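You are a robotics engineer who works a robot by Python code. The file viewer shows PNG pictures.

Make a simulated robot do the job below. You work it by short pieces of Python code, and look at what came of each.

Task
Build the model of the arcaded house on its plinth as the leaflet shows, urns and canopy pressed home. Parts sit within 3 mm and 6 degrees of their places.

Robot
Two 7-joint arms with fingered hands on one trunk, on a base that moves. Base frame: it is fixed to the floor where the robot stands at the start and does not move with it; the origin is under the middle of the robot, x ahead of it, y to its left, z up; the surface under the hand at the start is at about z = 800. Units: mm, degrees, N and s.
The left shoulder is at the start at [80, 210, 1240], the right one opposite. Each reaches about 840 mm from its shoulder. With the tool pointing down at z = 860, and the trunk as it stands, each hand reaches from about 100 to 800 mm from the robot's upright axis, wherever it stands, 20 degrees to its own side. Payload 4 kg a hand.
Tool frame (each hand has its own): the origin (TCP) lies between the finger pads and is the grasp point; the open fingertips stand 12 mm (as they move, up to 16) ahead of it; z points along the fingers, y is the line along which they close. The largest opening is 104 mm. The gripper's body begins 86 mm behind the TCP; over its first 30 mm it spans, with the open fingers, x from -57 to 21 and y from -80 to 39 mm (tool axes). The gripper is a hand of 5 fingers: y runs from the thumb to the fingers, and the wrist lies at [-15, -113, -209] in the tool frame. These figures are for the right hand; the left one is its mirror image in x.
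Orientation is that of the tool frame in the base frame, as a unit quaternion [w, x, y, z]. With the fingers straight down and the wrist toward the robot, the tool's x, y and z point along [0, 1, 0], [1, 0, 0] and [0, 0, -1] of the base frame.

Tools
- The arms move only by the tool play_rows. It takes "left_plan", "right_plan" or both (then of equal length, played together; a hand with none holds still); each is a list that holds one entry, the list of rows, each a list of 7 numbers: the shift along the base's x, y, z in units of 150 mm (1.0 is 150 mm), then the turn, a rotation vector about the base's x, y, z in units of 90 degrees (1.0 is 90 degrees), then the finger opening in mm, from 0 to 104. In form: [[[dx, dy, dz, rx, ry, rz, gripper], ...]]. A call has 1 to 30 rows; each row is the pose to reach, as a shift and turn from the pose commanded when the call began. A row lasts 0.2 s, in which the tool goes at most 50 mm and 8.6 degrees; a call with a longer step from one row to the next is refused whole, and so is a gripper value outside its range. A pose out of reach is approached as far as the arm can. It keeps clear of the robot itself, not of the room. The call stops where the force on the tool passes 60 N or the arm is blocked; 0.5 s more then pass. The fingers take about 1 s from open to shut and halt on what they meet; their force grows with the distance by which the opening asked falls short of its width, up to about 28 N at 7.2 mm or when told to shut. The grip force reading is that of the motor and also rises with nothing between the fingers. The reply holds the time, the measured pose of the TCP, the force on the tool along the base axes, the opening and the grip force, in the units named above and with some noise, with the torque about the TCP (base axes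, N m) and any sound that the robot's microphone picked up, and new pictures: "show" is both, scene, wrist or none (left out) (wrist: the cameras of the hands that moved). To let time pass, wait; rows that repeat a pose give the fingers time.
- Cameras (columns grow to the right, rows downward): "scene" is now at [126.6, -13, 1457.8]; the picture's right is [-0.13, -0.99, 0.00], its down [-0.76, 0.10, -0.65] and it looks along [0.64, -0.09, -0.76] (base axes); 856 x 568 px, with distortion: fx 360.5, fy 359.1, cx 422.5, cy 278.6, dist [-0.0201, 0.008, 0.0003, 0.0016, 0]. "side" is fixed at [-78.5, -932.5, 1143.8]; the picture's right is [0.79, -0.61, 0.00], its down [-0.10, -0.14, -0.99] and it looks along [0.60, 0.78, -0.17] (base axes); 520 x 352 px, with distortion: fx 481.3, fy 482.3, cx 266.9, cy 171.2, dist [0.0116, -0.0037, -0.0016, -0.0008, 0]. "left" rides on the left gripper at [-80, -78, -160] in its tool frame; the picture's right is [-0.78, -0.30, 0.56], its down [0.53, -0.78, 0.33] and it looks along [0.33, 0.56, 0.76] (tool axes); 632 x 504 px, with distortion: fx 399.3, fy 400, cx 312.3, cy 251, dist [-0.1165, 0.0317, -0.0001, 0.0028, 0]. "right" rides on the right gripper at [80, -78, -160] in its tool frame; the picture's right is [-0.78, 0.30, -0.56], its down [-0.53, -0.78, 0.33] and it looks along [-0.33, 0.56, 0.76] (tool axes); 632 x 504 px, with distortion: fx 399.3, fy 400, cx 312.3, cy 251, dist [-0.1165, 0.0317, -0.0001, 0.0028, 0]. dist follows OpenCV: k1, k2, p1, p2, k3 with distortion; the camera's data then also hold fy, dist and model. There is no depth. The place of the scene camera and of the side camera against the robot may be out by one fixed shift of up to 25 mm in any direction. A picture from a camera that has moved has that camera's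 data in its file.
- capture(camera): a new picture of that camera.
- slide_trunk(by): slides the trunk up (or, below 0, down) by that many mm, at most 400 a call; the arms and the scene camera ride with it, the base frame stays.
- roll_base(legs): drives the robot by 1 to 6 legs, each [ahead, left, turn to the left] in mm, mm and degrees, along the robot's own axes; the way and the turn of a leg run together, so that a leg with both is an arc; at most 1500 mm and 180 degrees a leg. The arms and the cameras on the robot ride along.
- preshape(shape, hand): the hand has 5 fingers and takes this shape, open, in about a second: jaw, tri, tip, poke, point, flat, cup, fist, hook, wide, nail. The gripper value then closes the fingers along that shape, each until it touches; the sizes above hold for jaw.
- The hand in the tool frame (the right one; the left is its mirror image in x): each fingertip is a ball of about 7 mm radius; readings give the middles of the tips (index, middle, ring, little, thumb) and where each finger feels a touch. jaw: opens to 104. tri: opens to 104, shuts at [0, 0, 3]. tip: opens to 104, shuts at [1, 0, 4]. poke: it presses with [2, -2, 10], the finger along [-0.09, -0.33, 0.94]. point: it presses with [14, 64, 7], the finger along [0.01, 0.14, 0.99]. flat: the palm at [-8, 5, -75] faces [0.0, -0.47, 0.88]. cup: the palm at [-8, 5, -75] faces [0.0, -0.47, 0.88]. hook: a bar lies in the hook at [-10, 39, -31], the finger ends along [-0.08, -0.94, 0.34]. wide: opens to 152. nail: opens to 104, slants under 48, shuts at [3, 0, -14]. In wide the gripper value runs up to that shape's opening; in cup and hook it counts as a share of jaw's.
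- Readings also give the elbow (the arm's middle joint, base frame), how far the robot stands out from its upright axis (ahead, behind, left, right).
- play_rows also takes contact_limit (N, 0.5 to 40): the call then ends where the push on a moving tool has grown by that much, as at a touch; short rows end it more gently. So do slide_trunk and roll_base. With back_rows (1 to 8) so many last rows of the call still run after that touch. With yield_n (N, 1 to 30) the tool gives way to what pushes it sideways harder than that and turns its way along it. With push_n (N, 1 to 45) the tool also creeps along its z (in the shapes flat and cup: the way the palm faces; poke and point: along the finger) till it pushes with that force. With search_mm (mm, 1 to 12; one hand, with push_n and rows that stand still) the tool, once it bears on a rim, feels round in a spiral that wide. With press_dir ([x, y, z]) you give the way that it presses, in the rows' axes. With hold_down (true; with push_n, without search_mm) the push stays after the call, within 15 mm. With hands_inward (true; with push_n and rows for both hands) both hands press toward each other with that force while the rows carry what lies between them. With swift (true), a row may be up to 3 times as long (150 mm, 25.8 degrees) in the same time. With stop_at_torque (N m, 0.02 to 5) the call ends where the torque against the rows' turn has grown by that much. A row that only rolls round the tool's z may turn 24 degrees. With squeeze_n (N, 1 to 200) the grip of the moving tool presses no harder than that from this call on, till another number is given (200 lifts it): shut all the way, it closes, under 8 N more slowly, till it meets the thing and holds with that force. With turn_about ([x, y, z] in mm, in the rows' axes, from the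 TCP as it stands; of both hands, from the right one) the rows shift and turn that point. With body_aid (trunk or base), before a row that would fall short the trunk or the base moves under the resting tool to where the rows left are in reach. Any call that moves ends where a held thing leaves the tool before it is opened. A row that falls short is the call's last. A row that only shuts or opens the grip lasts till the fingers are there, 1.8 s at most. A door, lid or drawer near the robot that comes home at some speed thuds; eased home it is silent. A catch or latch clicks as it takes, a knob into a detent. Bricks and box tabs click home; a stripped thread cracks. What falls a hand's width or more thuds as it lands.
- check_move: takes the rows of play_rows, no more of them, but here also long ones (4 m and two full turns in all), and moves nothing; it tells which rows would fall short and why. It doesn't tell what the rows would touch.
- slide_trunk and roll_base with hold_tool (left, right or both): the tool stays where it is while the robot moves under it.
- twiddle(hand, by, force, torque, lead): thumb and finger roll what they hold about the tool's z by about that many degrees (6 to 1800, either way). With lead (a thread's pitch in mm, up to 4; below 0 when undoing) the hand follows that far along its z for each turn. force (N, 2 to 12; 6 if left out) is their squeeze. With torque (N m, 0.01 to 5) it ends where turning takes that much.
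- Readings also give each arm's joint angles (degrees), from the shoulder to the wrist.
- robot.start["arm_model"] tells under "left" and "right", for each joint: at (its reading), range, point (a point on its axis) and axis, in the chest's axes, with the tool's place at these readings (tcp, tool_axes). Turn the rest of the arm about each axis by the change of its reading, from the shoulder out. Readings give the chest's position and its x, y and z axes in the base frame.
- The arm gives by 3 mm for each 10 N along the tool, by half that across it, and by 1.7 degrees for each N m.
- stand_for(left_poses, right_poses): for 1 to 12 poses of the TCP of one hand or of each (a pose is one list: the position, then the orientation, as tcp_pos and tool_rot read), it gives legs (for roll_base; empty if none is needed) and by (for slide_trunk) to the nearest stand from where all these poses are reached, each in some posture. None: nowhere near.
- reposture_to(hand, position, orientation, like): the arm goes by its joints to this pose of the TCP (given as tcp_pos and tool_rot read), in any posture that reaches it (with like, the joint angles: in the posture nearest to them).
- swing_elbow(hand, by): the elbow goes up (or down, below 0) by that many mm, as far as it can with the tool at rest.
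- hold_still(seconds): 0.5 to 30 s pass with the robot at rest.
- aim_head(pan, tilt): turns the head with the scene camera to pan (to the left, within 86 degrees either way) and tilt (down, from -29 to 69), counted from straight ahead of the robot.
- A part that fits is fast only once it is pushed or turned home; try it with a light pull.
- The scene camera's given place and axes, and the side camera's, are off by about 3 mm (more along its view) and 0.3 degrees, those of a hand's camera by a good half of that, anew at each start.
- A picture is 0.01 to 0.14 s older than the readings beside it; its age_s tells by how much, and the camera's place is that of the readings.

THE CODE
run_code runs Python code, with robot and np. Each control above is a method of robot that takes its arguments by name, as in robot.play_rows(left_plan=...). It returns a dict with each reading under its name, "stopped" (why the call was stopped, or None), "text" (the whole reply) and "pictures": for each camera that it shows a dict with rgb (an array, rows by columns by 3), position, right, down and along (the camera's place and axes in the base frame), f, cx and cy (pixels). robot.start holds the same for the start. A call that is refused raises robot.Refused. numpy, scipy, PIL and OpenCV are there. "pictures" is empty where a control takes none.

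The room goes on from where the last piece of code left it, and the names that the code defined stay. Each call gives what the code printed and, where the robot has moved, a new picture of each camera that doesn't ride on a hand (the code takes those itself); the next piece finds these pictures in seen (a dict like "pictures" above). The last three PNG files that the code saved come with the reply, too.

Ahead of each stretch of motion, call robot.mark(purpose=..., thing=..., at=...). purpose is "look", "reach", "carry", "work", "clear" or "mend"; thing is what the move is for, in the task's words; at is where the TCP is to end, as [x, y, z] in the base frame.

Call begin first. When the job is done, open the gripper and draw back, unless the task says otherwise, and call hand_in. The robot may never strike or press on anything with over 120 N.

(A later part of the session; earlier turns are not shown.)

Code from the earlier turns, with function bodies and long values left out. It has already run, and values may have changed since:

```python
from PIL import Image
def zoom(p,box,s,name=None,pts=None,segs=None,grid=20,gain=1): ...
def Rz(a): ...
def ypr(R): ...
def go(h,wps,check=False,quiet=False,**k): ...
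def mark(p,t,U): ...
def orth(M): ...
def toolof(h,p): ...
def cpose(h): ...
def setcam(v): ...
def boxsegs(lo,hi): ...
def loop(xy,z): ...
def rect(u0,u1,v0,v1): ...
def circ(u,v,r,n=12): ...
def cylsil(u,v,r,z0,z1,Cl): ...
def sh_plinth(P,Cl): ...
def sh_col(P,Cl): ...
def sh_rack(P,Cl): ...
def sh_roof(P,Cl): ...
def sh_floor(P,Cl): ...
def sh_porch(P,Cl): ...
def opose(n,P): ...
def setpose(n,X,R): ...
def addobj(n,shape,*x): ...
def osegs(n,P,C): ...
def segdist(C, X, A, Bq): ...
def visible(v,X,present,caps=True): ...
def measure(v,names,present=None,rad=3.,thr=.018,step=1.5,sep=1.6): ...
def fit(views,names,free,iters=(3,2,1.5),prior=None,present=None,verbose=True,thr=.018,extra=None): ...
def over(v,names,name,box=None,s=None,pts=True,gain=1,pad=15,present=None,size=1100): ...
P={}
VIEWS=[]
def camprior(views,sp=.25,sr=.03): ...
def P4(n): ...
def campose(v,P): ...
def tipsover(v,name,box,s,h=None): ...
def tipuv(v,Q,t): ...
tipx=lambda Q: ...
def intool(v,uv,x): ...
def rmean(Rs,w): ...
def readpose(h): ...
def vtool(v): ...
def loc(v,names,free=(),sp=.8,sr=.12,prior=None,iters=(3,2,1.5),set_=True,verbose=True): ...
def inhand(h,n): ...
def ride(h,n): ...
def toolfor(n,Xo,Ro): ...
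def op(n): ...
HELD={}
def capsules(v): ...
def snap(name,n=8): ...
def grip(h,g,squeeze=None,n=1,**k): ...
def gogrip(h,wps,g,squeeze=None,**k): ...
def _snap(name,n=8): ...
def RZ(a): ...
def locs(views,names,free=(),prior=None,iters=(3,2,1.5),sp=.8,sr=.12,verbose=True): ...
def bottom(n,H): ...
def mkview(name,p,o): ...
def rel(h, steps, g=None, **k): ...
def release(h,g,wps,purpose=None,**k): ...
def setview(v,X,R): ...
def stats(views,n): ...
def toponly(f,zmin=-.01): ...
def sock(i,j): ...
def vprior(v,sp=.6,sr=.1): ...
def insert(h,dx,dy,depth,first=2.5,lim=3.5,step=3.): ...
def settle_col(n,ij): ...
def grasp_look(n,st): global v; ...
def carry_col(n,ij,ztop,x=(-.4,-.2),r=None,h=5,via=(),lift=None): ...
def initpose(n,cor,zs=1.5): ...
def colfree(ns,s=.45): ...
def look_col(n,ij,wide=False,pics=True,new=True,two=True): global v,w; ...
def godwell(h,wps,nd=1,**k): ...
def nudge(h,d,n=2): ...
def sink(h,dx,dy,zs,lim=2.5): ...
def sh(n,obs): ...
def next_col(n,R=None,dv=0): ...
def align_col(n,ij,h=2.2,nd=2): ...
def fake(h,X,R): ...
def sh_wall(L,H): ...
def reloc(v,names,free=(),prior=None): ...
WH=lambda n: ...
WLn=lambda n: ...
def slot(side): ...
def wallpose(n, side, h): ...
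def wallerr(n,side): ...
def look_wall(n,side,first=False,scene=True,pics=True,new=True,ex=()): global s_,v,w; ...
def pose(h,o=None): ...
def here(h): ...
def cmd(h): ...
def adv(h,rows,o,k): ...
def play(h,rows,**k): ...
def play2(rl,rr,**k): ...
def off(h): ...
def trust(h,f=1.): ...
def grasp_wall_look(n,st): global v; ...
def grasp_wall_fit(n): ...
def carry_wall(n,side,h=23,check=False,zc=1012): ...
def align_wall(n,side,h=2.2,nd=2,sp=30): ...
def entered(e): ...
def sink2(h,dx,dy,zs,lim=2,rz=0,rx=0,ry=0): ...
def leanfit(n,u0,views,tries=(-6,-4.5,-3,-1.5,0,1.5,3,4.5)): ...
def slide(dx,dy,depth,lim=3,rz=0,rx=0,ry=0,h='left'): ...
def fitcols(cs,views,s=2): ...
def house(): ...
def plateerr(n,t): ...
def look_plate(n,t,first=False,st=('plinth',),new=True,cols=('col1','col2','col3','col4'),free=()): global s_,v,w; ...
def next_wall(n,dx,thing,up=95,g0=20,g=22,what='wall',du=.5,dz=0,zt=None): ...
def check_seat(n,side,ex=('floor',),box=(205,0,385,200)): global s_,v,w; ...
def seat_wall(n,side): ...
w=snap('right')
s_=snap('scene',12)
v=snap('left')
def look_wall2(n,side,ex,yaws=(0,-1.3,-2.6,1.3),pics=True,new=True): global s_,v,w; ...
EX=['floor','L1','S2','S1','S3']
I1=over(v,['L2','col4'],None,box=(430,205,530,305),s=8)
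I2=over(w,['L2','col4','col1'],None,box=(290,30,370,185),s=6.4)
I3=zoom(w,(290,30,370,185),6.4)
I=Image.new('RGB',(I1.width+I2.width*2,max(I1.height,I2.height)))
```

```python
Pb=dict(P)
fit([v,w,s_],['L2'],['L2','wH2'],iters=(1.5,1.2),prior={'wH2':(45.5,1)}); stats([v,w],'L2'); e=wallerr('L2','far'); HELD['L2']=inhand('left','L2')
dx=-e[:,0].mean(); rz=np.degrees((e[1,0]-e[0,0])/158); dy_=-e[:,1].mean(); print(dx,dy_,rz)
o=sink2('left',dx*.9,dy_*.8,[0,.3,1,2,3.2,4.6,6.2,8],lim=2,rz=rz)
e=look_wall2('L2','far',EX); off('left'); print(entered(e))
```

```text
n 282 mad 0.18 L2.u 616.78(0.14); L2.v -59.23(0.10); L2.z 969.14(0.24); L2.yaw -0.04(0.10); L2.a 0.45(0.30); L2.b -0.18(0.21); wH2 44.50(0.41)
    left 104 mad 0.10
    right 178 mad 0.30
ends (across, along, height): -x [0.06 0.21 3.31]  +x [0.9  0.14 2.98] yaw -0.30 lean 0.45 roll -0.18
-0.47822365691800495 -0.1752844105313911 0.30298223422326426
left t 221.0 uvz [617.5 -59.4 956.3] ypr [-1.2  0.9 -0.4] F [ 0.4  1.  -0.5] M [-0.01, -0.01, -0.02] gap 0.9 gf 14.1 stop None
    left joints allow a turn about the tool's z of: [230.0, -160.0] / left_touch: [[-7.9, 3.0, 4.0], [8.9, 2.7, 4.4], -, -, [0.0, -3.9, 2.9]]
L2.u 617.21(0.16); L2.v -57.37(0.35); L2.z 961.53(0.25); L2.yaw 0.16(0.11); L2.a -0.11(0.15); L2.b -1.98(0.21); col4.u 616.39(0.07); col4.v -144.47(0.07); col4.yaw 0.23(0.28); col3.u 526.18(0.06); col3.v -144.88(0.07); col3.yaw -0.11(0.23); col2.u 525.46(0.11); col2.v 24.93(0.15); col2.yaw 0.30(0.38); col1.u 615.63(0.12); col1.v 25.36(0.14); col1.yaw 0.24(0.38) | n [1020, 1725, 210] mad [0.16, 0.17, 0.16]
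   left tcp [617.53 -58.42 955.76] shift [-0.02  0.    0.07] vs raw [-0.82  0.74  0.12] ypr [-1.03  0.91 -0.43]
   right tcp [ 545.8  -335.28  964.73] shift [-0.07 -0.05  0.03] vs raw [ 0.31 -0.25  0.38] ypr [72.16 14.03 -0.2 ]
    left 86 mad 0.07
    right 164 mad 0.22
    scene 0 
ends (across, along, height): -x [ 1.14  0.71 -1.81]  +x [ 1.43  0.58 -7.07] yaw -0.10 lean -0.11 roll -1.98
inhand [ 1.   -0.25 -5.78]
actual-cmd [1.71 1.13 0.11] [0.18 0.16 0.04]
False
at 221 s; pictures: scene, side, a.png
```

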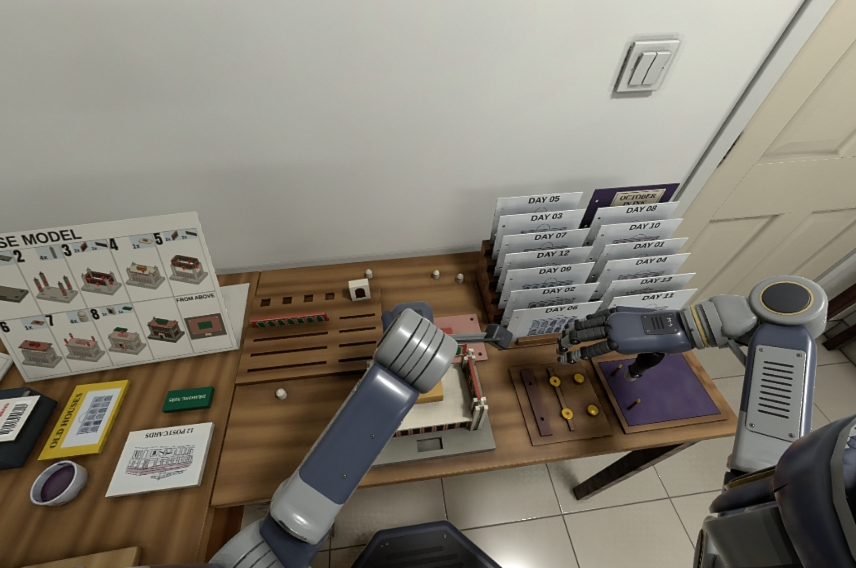

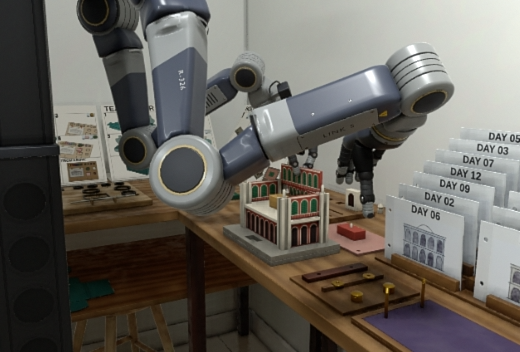

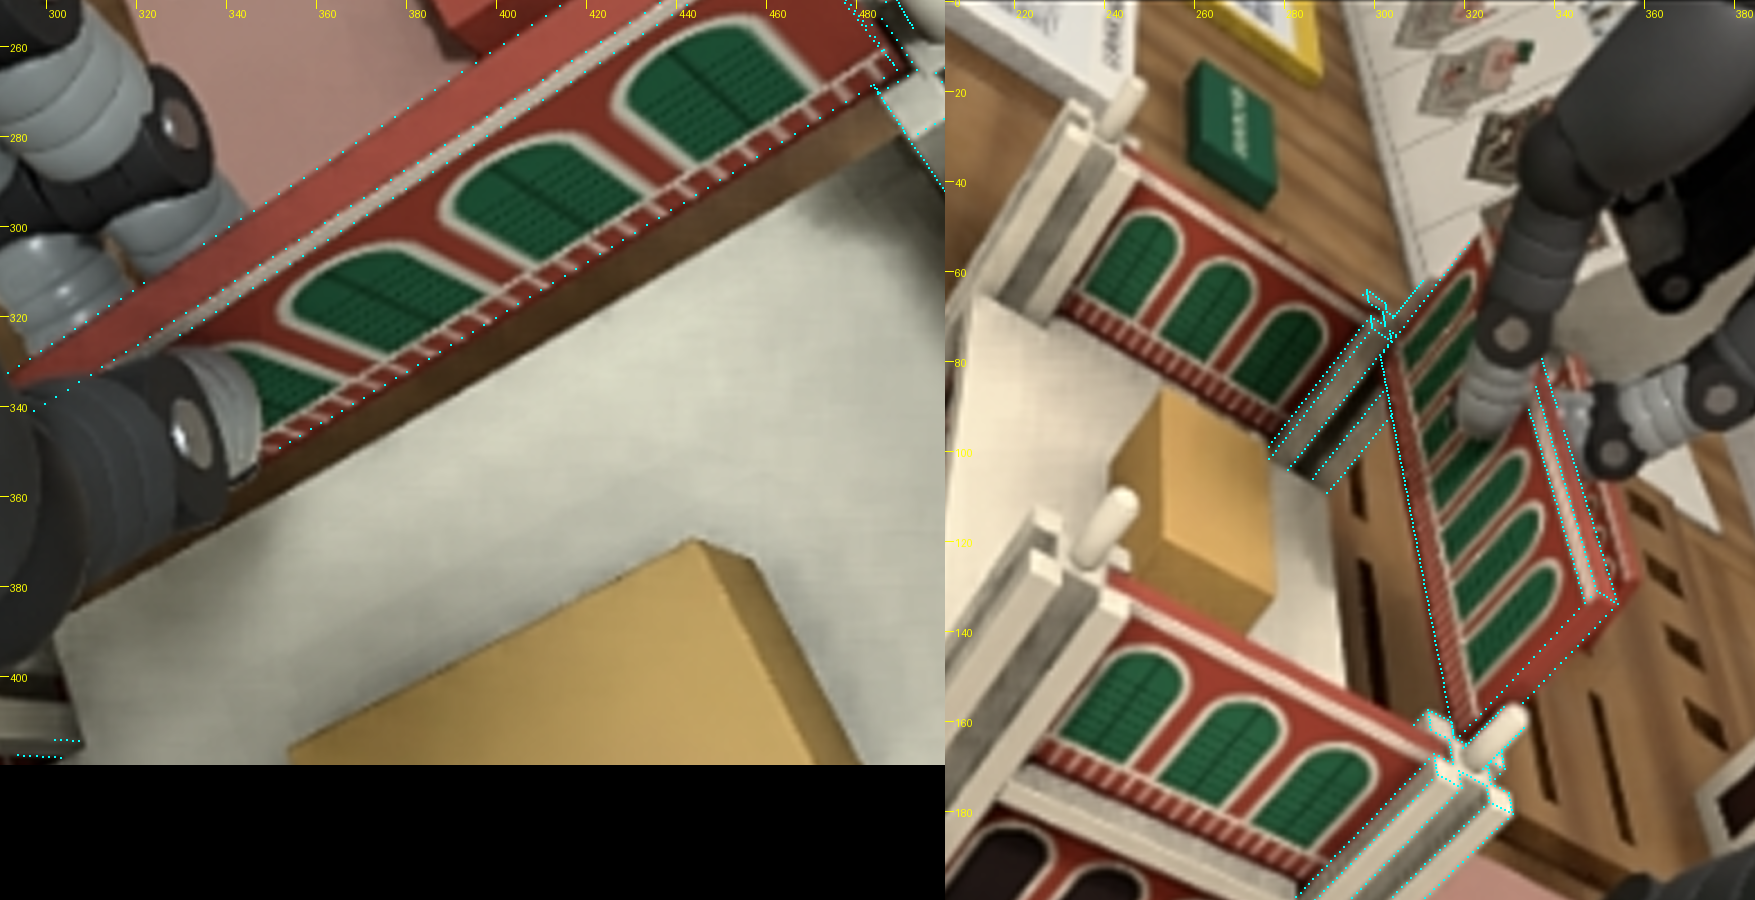

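```python
I1=zoom(v,(450,220,520,290),12); I2=zoom(VIEWS[-6],(450,220,520,290),12)
I=Image.new('RGB',(I1.width+I2.width,I1.height)); I.paste(I1,(0,0)); I.paste(I2,(I1.width,0)); I.save('a.png')
I1=zoom(w,(295,135,345,185),14); I2=zoom(VIEWS[-5],(295,135,345,185),14)
I=Image.new('RGB',(I1.width+I2.width,I1.height)); I.paste(I1,(0,0)); I.paste(I2,(I1.width,0)); I.save('b.png')
```

```text
at 221 s; pictures: a.png, b.png
```

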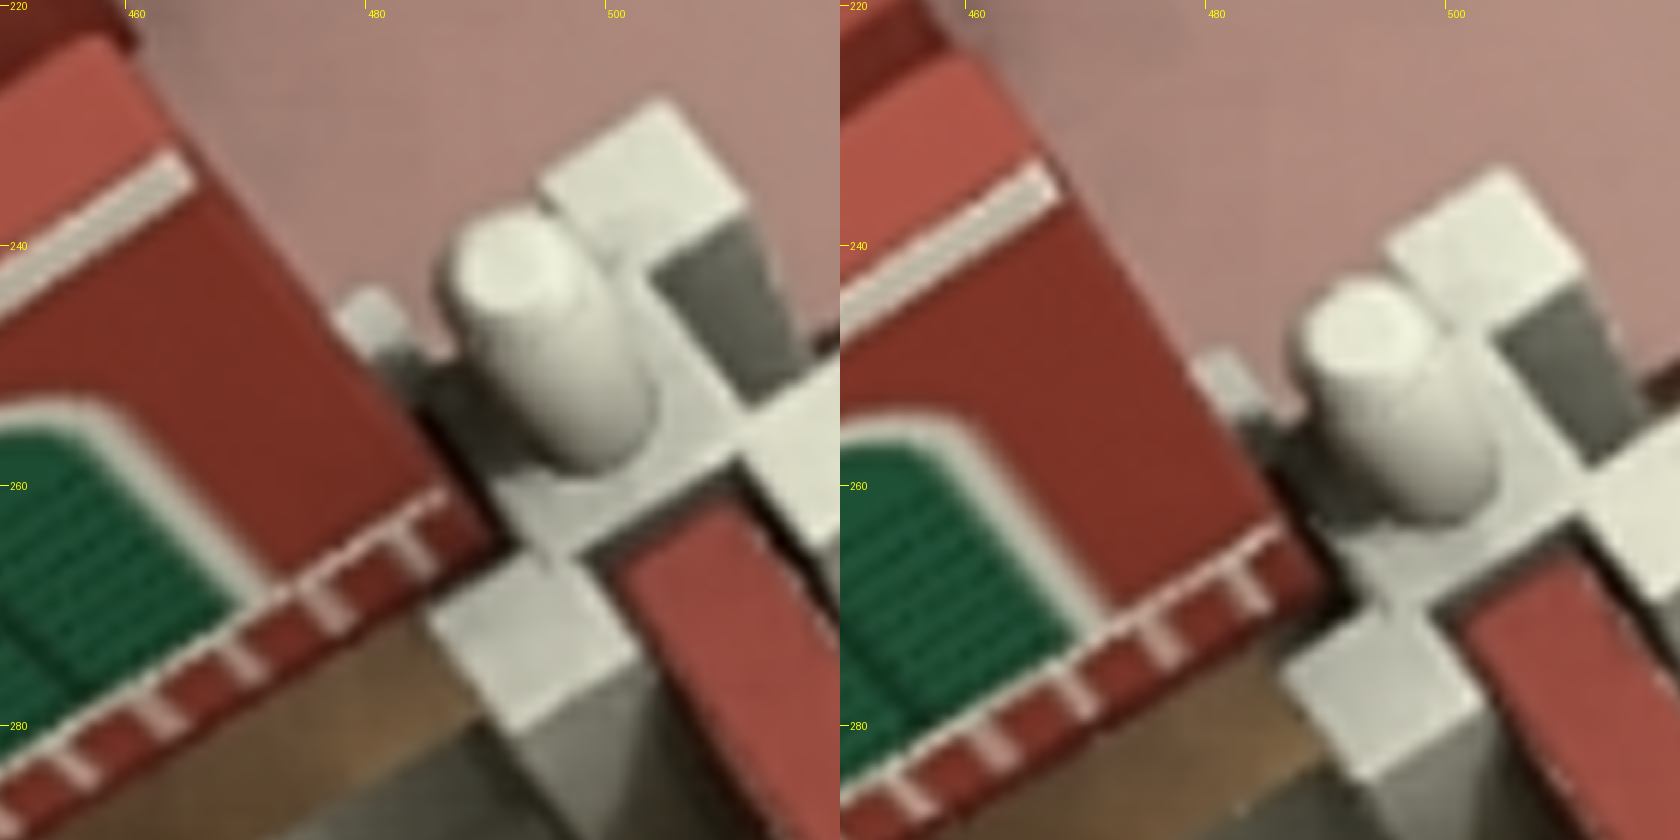

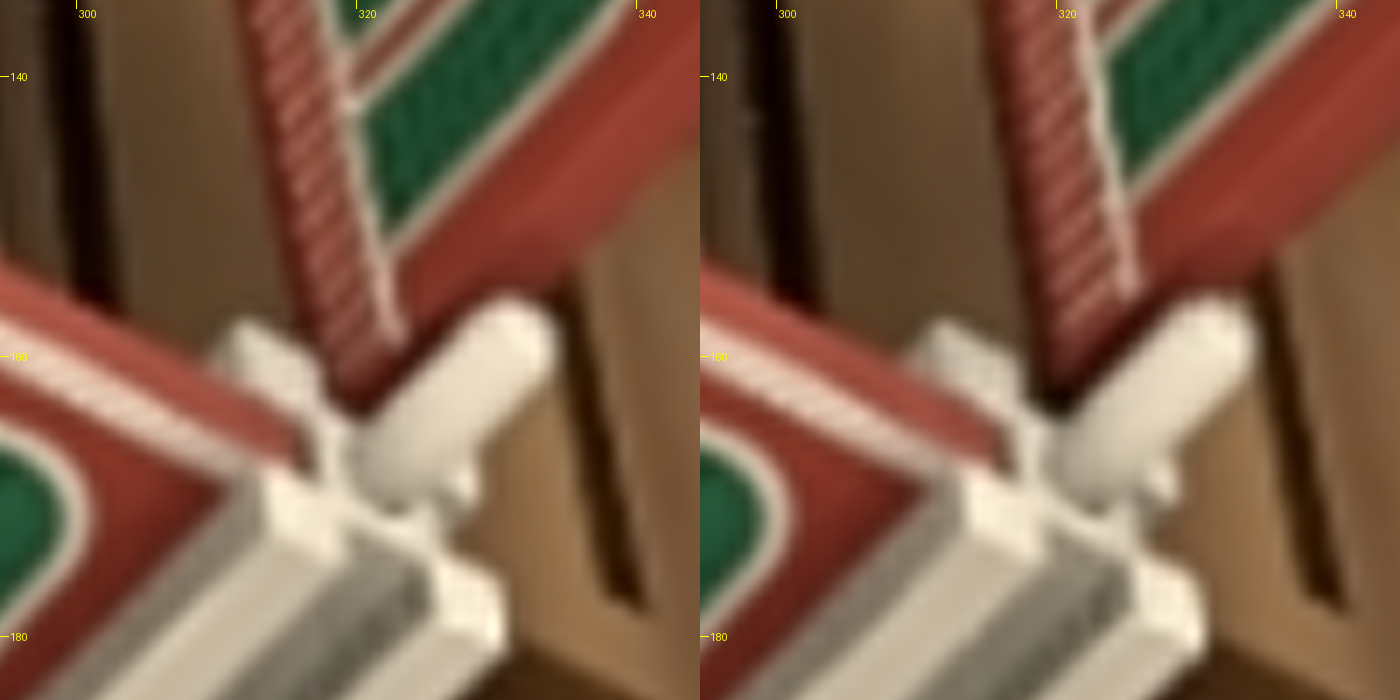

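```python
P['wH2']=45.2
o=rel('left',[(-.9,-.4,-z,rx,0,0) for z,rx in ((0,.2),(.4,.5),(1.4,.8),(3,1),(5,1),(8,1))],contact_limit=2)
e=look_wall2('L2','far',EX); off('left'); print(entered(e))
```

```text
left t 222.7 uvz [616.5 -59.1 946.8] ypr [-1.   0.7  0.7] F [-0.2  0.1 -0.1] M [0.04, 0.02, -0.03] gap 1.9 gf 13.9 stop None
    left joints allow a turn about the tool's z of: [230.0, -150.0] / left_touch: [[-8.1, 3.4, 3.0], [8.9, 1.9, 4.5], -, -, [1.6, -3.6, 2.5]]
L2.u 616.00(0.17); L2.v -58.11(0.38); L2.z 954.49(0.26); L2.yaw 0.40(0.12); L2.a -0.21(0.16); L2.b -1.08(0.23); col4.u 616.43(0.07); col4.v -144.43(0.07); col4.yaw 0.21(0.27); col3.u 526.24(0.06); col3.v -144.85(0.06); col3.yaw -0.14(0.22); col2.u 525.49(0.11); col2.v 24.92(0.15); col2.yaw 0.30(0.38); col1.u 615.61(0.12); col1.v 25.37(0.14); col1.yaw 0.22(0.38) | n [1045, 1676, 185] mad [0.2, 0.15, 0.16]
   left tcp [616.24 -58.81 948.3 ] shift [ 0.01  0.07 -0.04] vs raw [-0.23  0.54  1.68] ypr [-1.01  0.89  0.61]
   right tcp [ 545.77 -335.3   964.75] shift [ 0.11  0.07 -0.06] vs raw [ 0.25 -0.38  0.35] ypr [72.14 14.03 -0.2 ]
    left 82 mad 0.07
    right 148 mad 0.21
    scene 0 
ends (across, along, height): -x [  0.32   0.58 -10.79]  +x [ -0.02   0.56 -13.58] yaw 0.13 lean -0.21 roll -1.08
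inhand [ 0.76 -0.16 -6.18]
actual-cmd [1.32 1.14 0.65] [0.23 0.16 0.08]
False
at 223 s; pictures: scene, side, a.png
```

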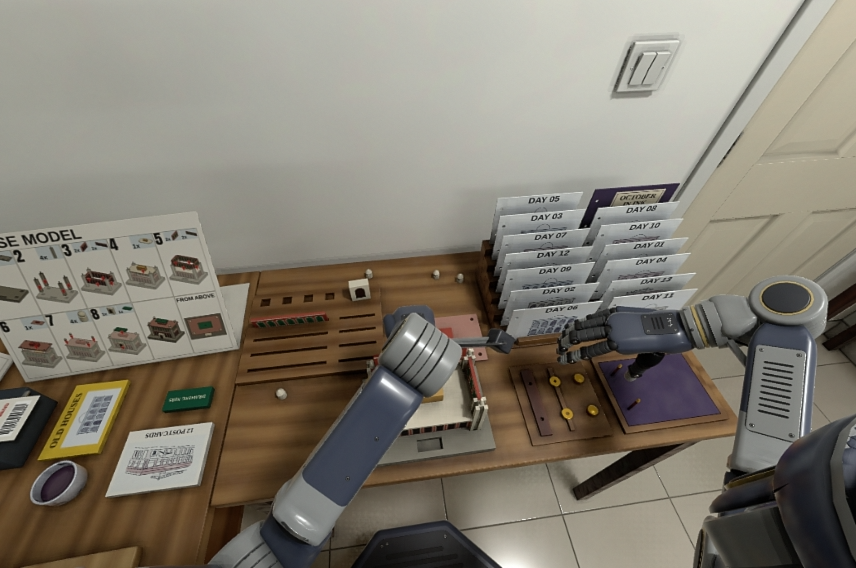

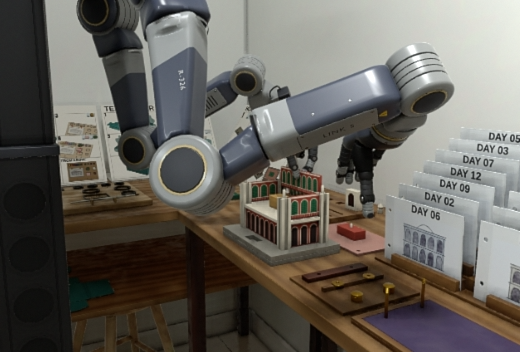

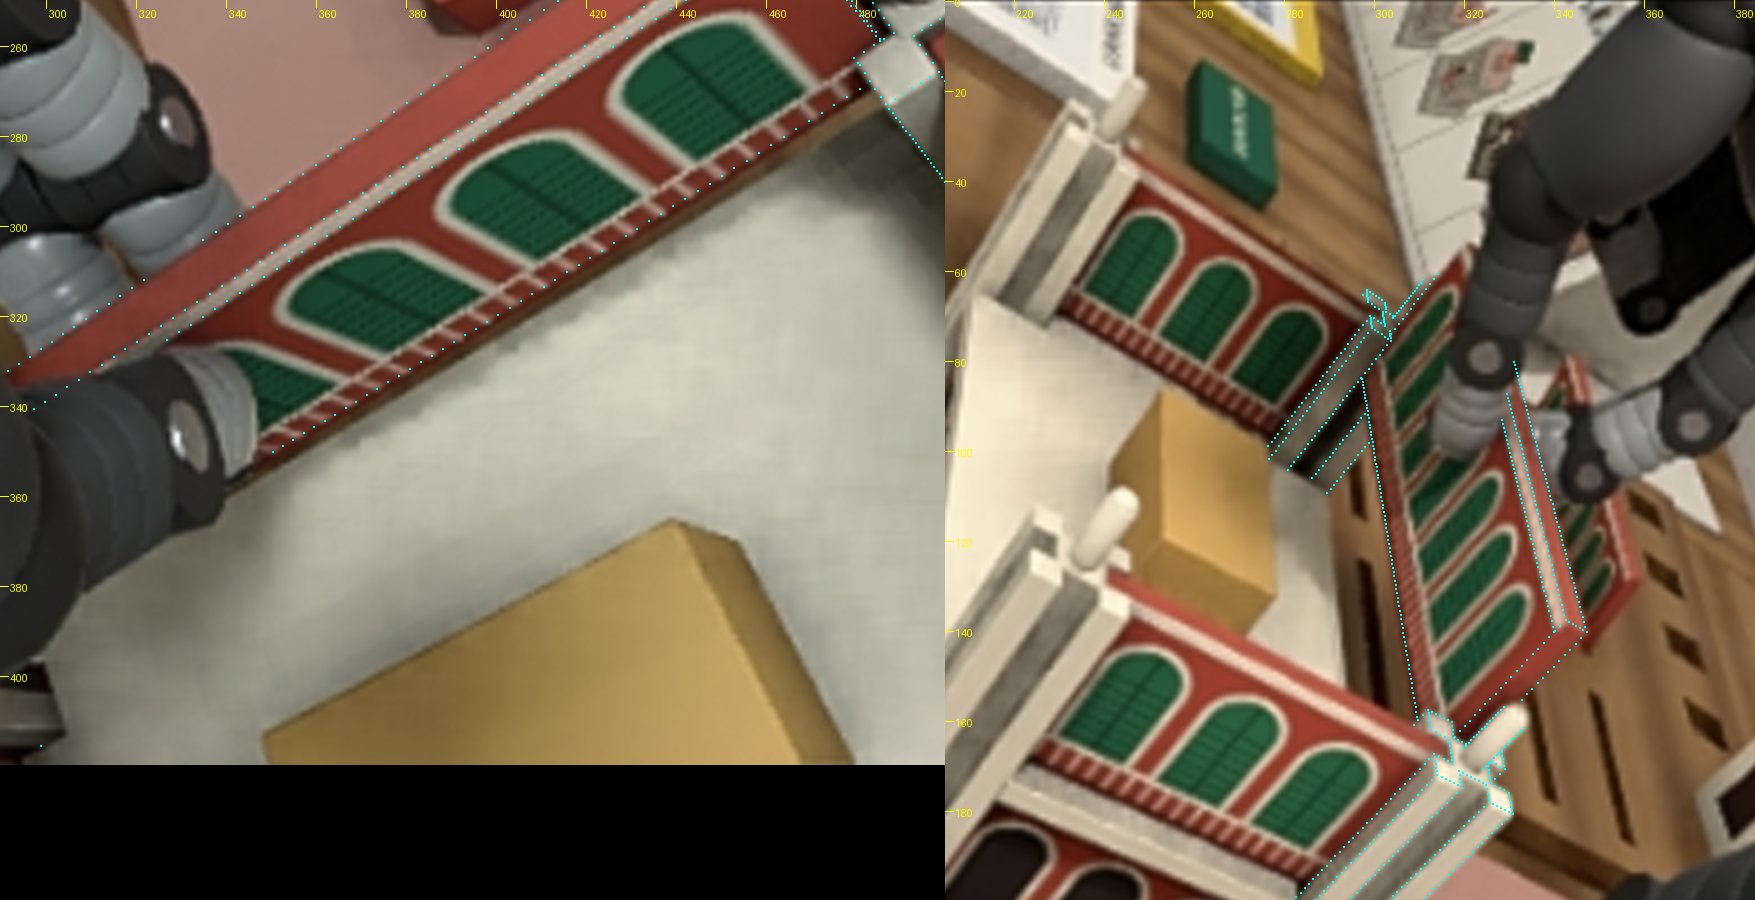

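```python
o=slide(-.1,-1.2,33.6,lim=2.5,rx=.8)
e=check_seat('L2','far',box=(225,40,385,240))
```

```text
left t 225.4 uvz [616.2 -59.8 913.6] ypr [-1.1  0.7  1.2] F [-0.4 -0.2  0.3] M [-0.01, -0.01, -0.02] gap 1.9 gf 13.9 stop stopped in row 9 (left hand): the force on the tool changed by as much as was asked; the commanded pose now lies on the row's line, as far along as the tool got
    left joints allow a turn about the tool's z of: [230.0, -150.0] / stopped in row 9 (left hand): the force on the tool changed by as much as was asked; the commanded pose now lies on the row's line, as far along as the tool got / left_touch: [[-8.9, 3.9, 2.8], [8.8, 2.0, 4.1], -, -, [1.0, -3.8, 3.5]]
n 174 mad 0.12 L2.u 615.62(0.22); L2.v -59.35(0.62); L2.z 921.47(0.34); L2.yaw 0.33(0.24); L2.a 0.75(0.15); L2.b 0.08(0.38)
ends (across, along, height): -x [ -0.91   0.25 -45.42]  +x [ -1.05   0.25 -45.01] yaw 0.05 lean 0.75 roll 0.08
at 225 s; pictures: scene, side, b.png
```

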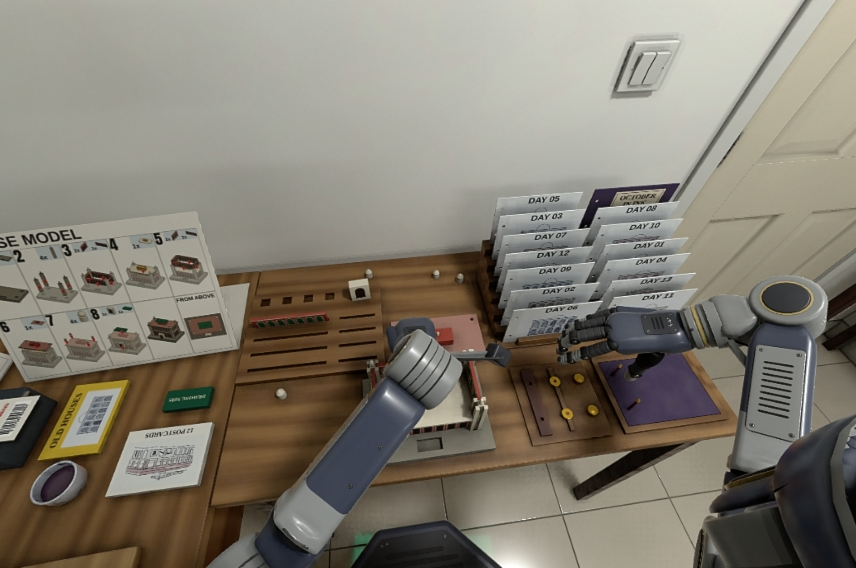

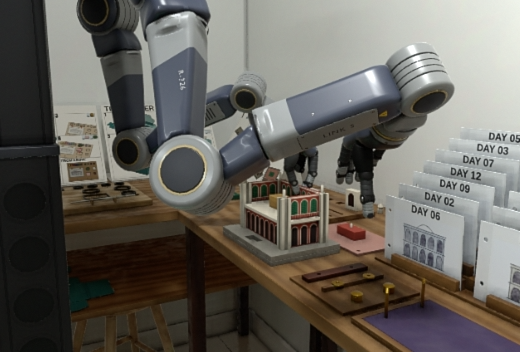

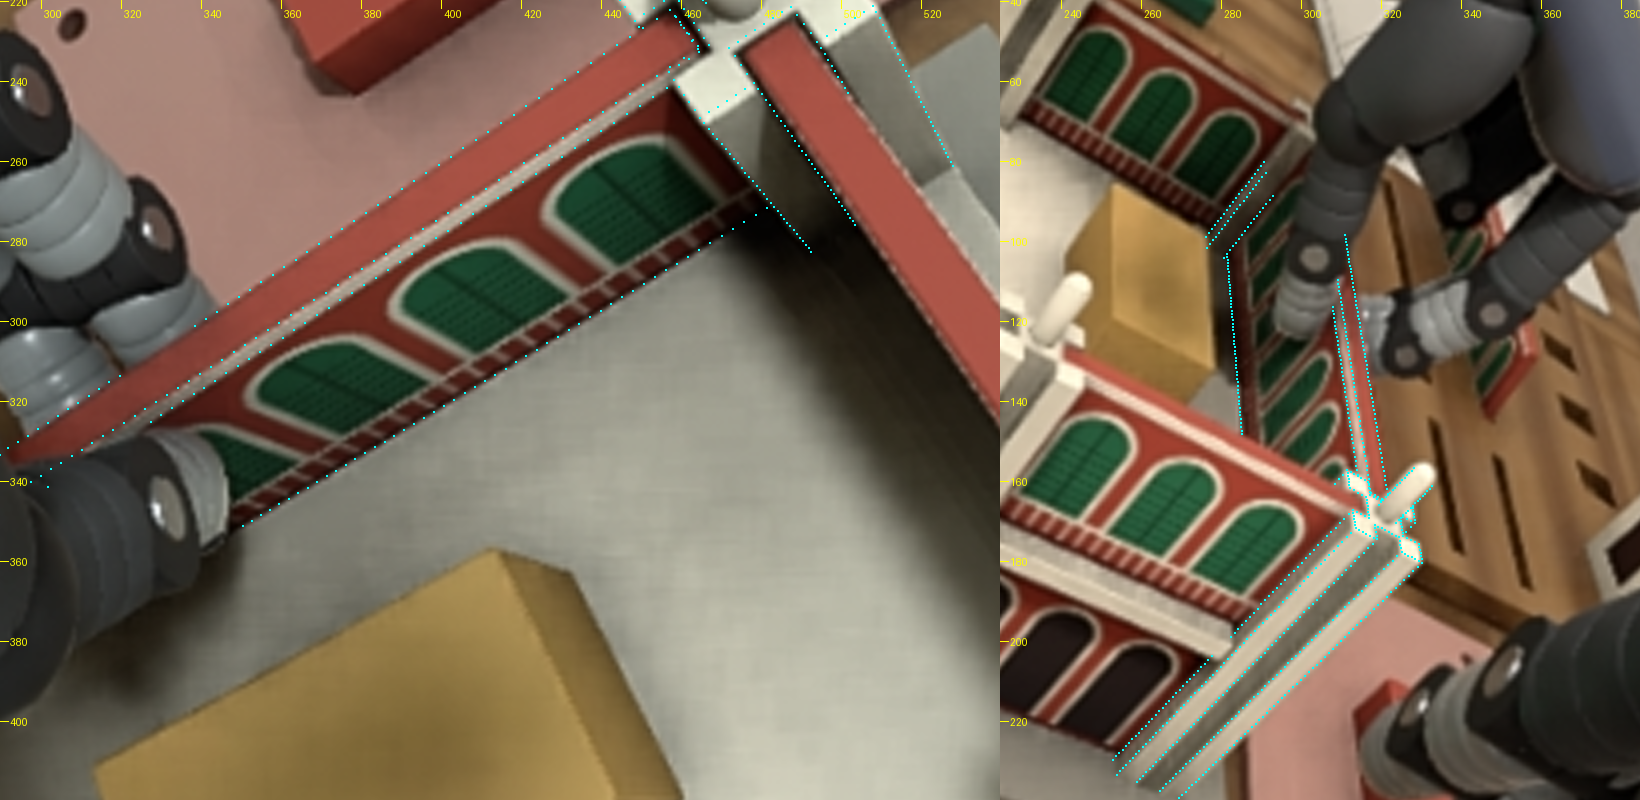

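```python
def seat_wall(n,side):
    c,yw=slot(side); setpose(n,np.r_[c[:2],921.15],Rz(yw)); HELD.pop(n,None)
seat_wall('L2','far')
P['L4.u']=799.0; P['L4.z']=850.6; P['L4.v']=209.3
next_wall('L4',0,'long green wall',g0=20,g=32,du=-.3,up=75)
v=snap('left'); reloc(v,['rack','porch','plinth','roof']); off('left'); vL4=v; P['L4.z']=849.9
leanfit('L4',799,[v],tries=(-3,-2,-1,0,1,2)); HELD['L4']=inhand('left','L4'); print(HELD['L4'][0])
over(v,['L4','rack','roof','porch'],'a.png',box=(0,0,632,504),s=2)
```

```text
19
left t 232.6 uvz [801. 208. 845.] ypr [-0.3 -0.2  0.1] F [0.  0.4 0.1] M [0.0, 0.0, 0.0] gap 1.4 gf 13.8 stop None
    left joints allow a turn about the tool's z of: [90.0, -100.0] / left_touch: [[-9.2, 3.3, 3.8], [9.2, 3.0, 4.3], -, -, [-0.4, -2.4, 3.3]]
[[-8.9, 7.9, 3.8], [9.0, 8.0, 4.6], [25.5, -7.8, -58.0], [36.6, -8.3, -63.3], [0.4, -8.1, 3.5]] [ 2.77 -0.93 -1.42]
 | n [197] mad [0.28]
   left tcp [801.09 208.86 846.  ] shift [-0.02  0.01  0.03] vs raw [-0.38  0.48  1.03] ypr [-0.28 -0.16  0.13]
actual-cmd [ 2.39 -0.44 -0.4 ] [ 0.13  0.16 -0.28]
L4 43.94 [802.04 209.64 849.88  -0.07   3.23   0.04]
[ 0.8   0.94 -3.87]
at 233 s; pictures: scene, side, a.png
```

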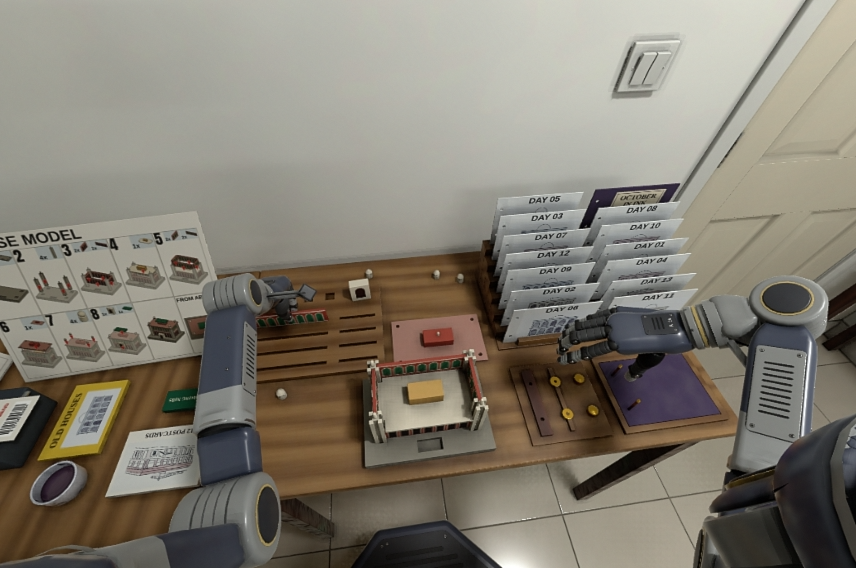

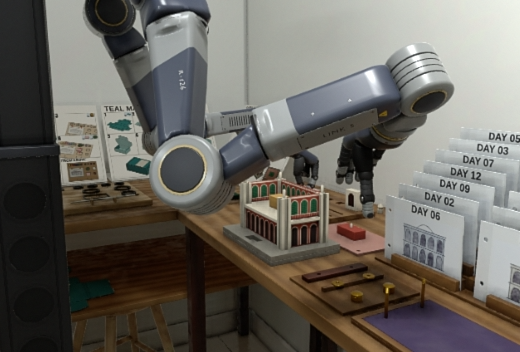

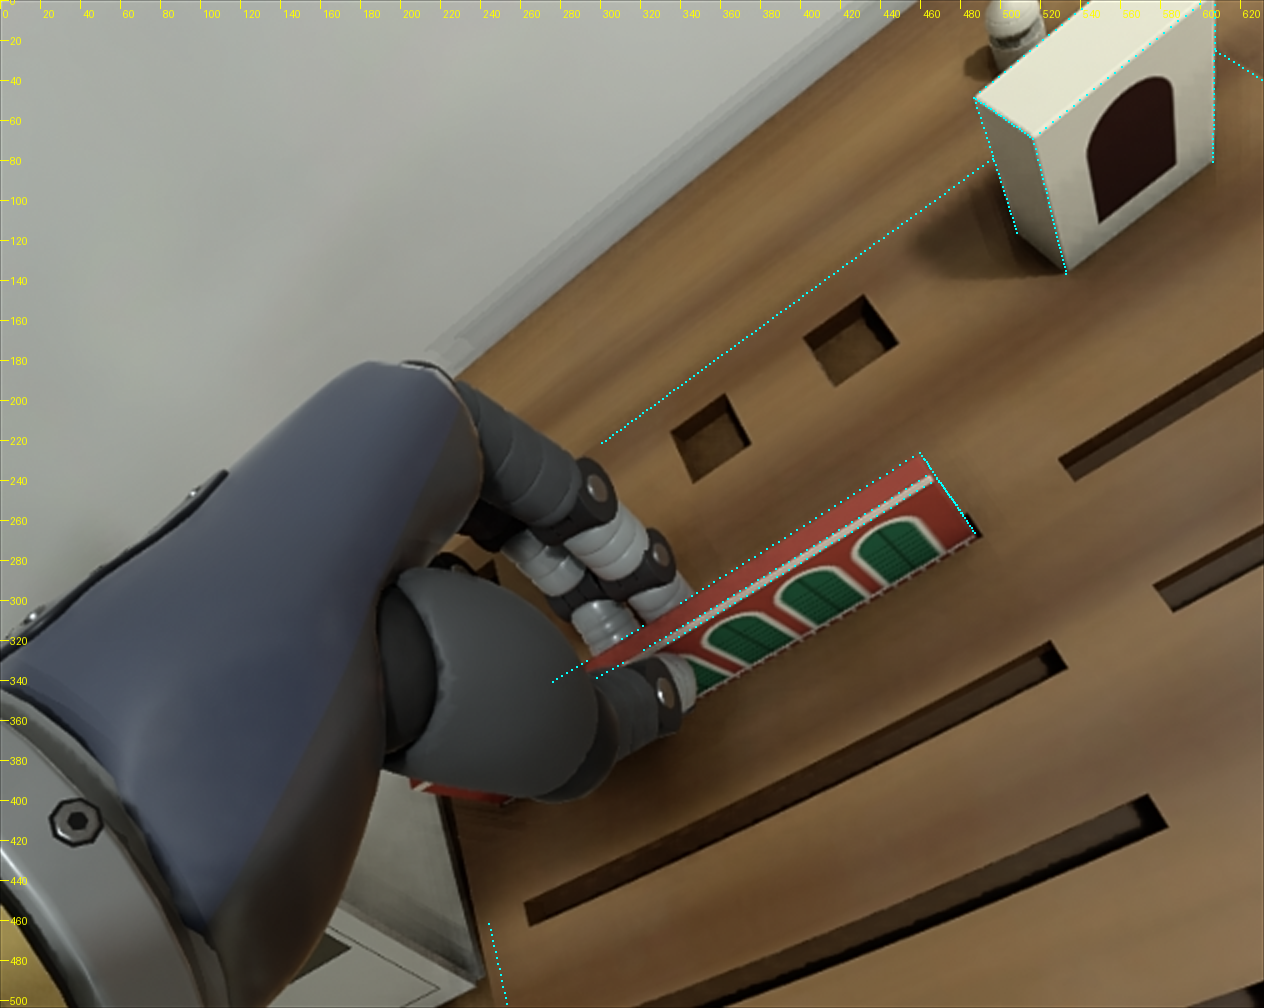

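```python
carry_wall('L4','near')
EX=['floor','L1','S2','S1','S3','L2']
e=look_wall2('L4','near',EX); off('left')
```

```text
left t 236.9 uvz [525.5 -58.2 984.4] ypr [0.  2.6 0.5] F [-1.  -0.7 -0.3] M [-0.02, -0.0, 0.0] gap 1.6 gf 13.8 stop None
    left joints allow a turn about the tool's z of: [270.0, -20.0] / left_mean force: [0.59, -0.15, -0.14] / left_touch: [[-8.9, 3.2, 3.5], [9.6, 2.4, 4.1], -, -, [0.4, -3.3, 2.4]]
[ 0.82  2.   -1.36] [-48.6, 12.7, -17.0, 114.8, -33.4, -105.5, 49.9]
L4.u 526.67(0.27); L4.v -56.23(0.76); L4.z 990.22(0.42); L4.yaw -1.39(0.16); L4.a 1.94(0.15); L4.b -0.50(0.29); col4.u 616.25(0.09); col4.v -144.47(0.09); col4.yaw 0.13(0.32); col3.u 526.39(0.07); col3.v -145.04(0.07); col3.yaw -0.10(0.24); col2.u 525.47(0.09); col2.v 24.98(0.14); col2.yaw 0.46(0.32); col1.u 615.56(0.12); col1.v 25.40(0.14); col1.yaw 0.11(0.38) | n [1226, 1719, 184] mad [0.23, 0.2, 0.11]
   left tcp [525.68 -58.45 985.69] shift [ 0.05 -0.18 -0.04] vs raw [-0.27  0.31  1.34] ypr [0.02 2.67 0.39]
   right tcp [ 545.91 -336.15  965.31] shift [ 0.51  0.29 -0.26] vs raw [ 0.42 -1.13  1.  ] ypr [72.15 14.03 -0.12]
    left 81 mad 0.07
    right 168 mad 0.19
    scene 0 
ends (across, along, height): -x [-3.1   3.6  24.29]  +x [ 1.53  3.3  22.96] yaw -1.70 lean 1.94 roll -0.50
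inhand [ 2.26  1.2  -4.47]
actual-cmd [ 0.54  2.31 -0.02] [ 0.29  0.4  -0.01]
at 237 s; pictures: scene, side, a.png
```

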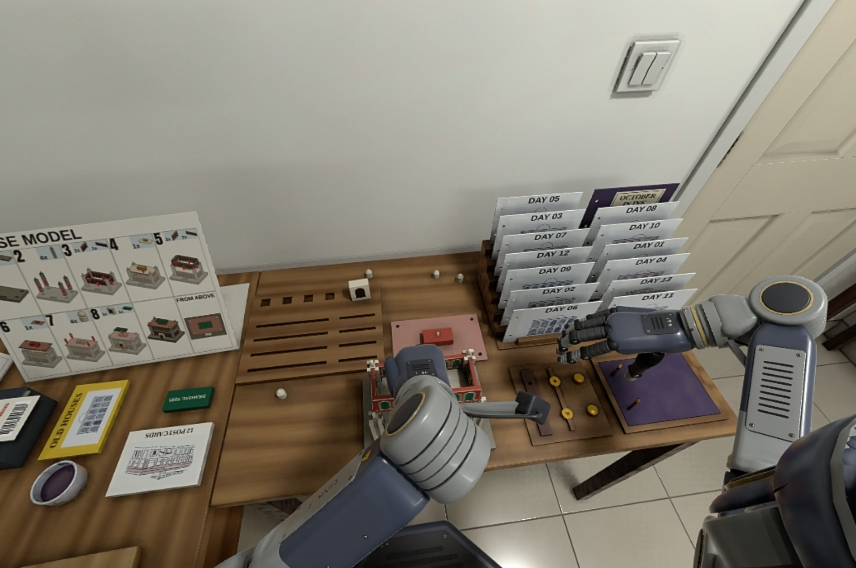

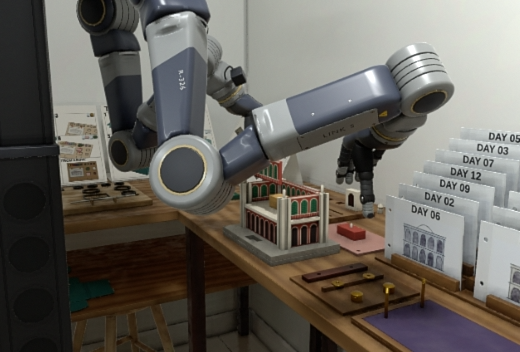

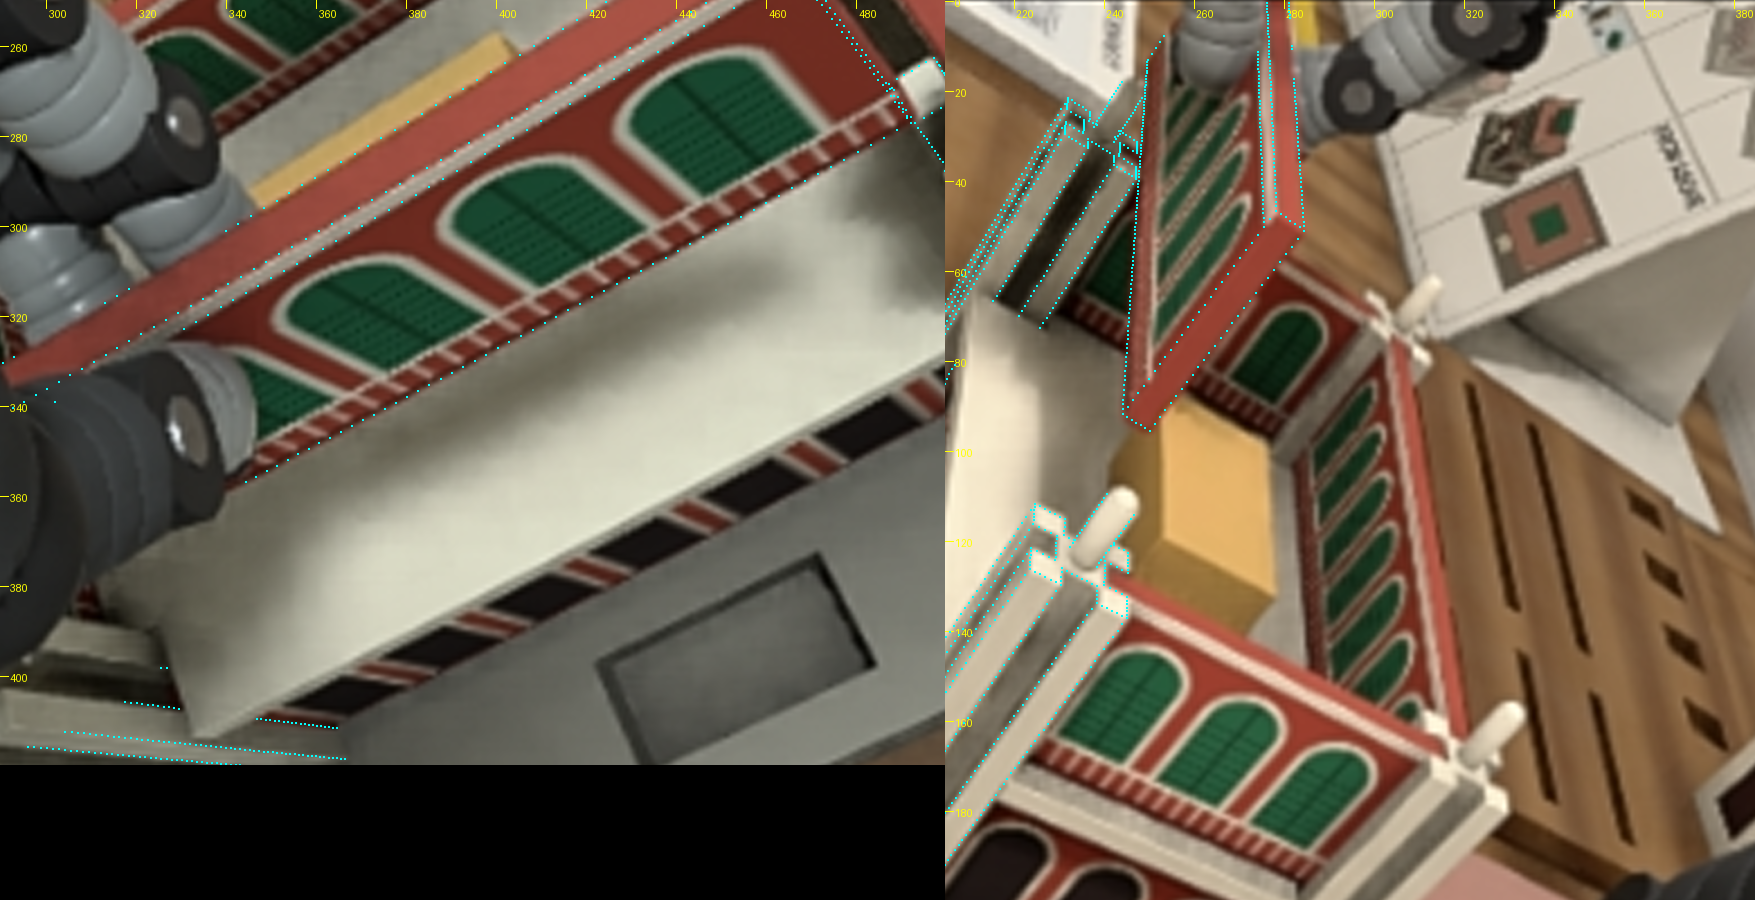

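```python
EX=['floor','L1','S2','S1','S3']
e=look_wall2('L4','near',EX,new=False,pics=False)
trust('left',.7)
align_wall('L4','near',h=2.8)
e=look_wall2('L4','near',EX); off('left')
```

```text
L4.u 526.26(0.27); L4.v -56.97(0.76); L4.z 990.30(0.42); L4.yaw -1.36(0.16); L4.a 1.76(0.15); L4.b -0.51(0.30); col4.u 616.03(0.09); col4.v -144.48(0.09); col4.yaw 0.05(0.32); col3.u 526.32(0.07); col3.v -145.10(0.07); col3.yaw -0.14(0.24); col2.u 525.47(0.09); col2.v 25.01(0.14); col2.yaw 0.56(0.32); col1.u 615.47(0.12); col1.v 25.45(0.14); col1.yaw -0.03(0.38) | n [1121, 1587, 179] mad [0.17, 0.18, 0.11]
   left tcp [525.57 -58.5  985.23] shift [-0.03 -0.08 -0.05] vs raw [-0.39  0.26  0.89] ypr [0.05 2.74 0.39]
   right tcp [ 546.04 -335.69  964.95] shift [-0.03  0.24 -0.21] vs raw [ 0.55 -0.68  0.64] ypr [72.17 14.03 -0.14]
    left 80 mad 0.06
    right 167 mad 0.17
    scene 0 
ends (across, along, height): -x [-3.27  2.91 24.37]  +x [ 1.23  2.53 23.02] yaw -1.65 lean 1.76 roll -0.51
inhand [ 1.57  0.93 -5.01]
left t 238.4 uvz [526.3 -61.4 964.7] ypr [1.5 4.4 0.9] F [ 0.3 -0.2  0.1] M [-0.03, 0.01, 0.02] gap 1.6 gf 13.8 stop None
    left joints allow a turn about the tool's z of: [270.0, -20.0] / left_mean force: [0.05, 0.07, -0.51] / left_touch: [[-9.0, 3.0, 3.4], [9.2, 2.7, 3.1], -, -, [0.1, -2.2, 2.6]]
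target [525.4  -61.55 964.33] [1.66 4.51 0.86]
L4.u 527.20(0.29); L4.v -60.78(0.78); L4.z 970.19(0.45); L4.yaw 0.09(0.18); L4.a 0.13(0.15); L4.b -0.21(0.31); col4.u 615.90(0.09); col4.v -144.49(0.08); col4.yaw 0.02(0.31); col3.u 526.26(0.07); col3.v -145.13(0.07); col3.yaw -0.14(0.23); col2.u 525.47(0.09); col2.v 25.04(0.14); col2.yaw 0.60(0.32); col1.u 615.41(0.12); col1.v 25.48(0.14); col1.yaw -0.13(0.38) | n [1082, 1551, 253] mad [0.16, 0.18, 0.12]
   left tcp [526.59 -61.88 965.28] shift [-0.02 -0.01 -0.07] vs raw [-0.67  0.28  0.55] ypr [1.59 4.5  0.82]
   right tcp [ 546.09 -335.51  964.81] shift [ 0.    0.14 -0.13] vs raw [ 0.55 -0.49  0.46] ypr [72.17 14.03 -0.13]
    left 82 mad 0.07
    right 176 mad 0.19
    scene 3 mad 0.18
ends (across, along, height): -x [ 0.98 -0.72  3.83]  +x [ 1.48 -1.1   3.3 ] yaw -0.18 lean 0.13 roll -0.21
inhand [ 1.14  1.02 -4.83]
actual-cmd [ 1.19 -0.32  0.95] [-0.05  0.01 -0.08]
at 238 s; pictures: scene, side, a.png
```

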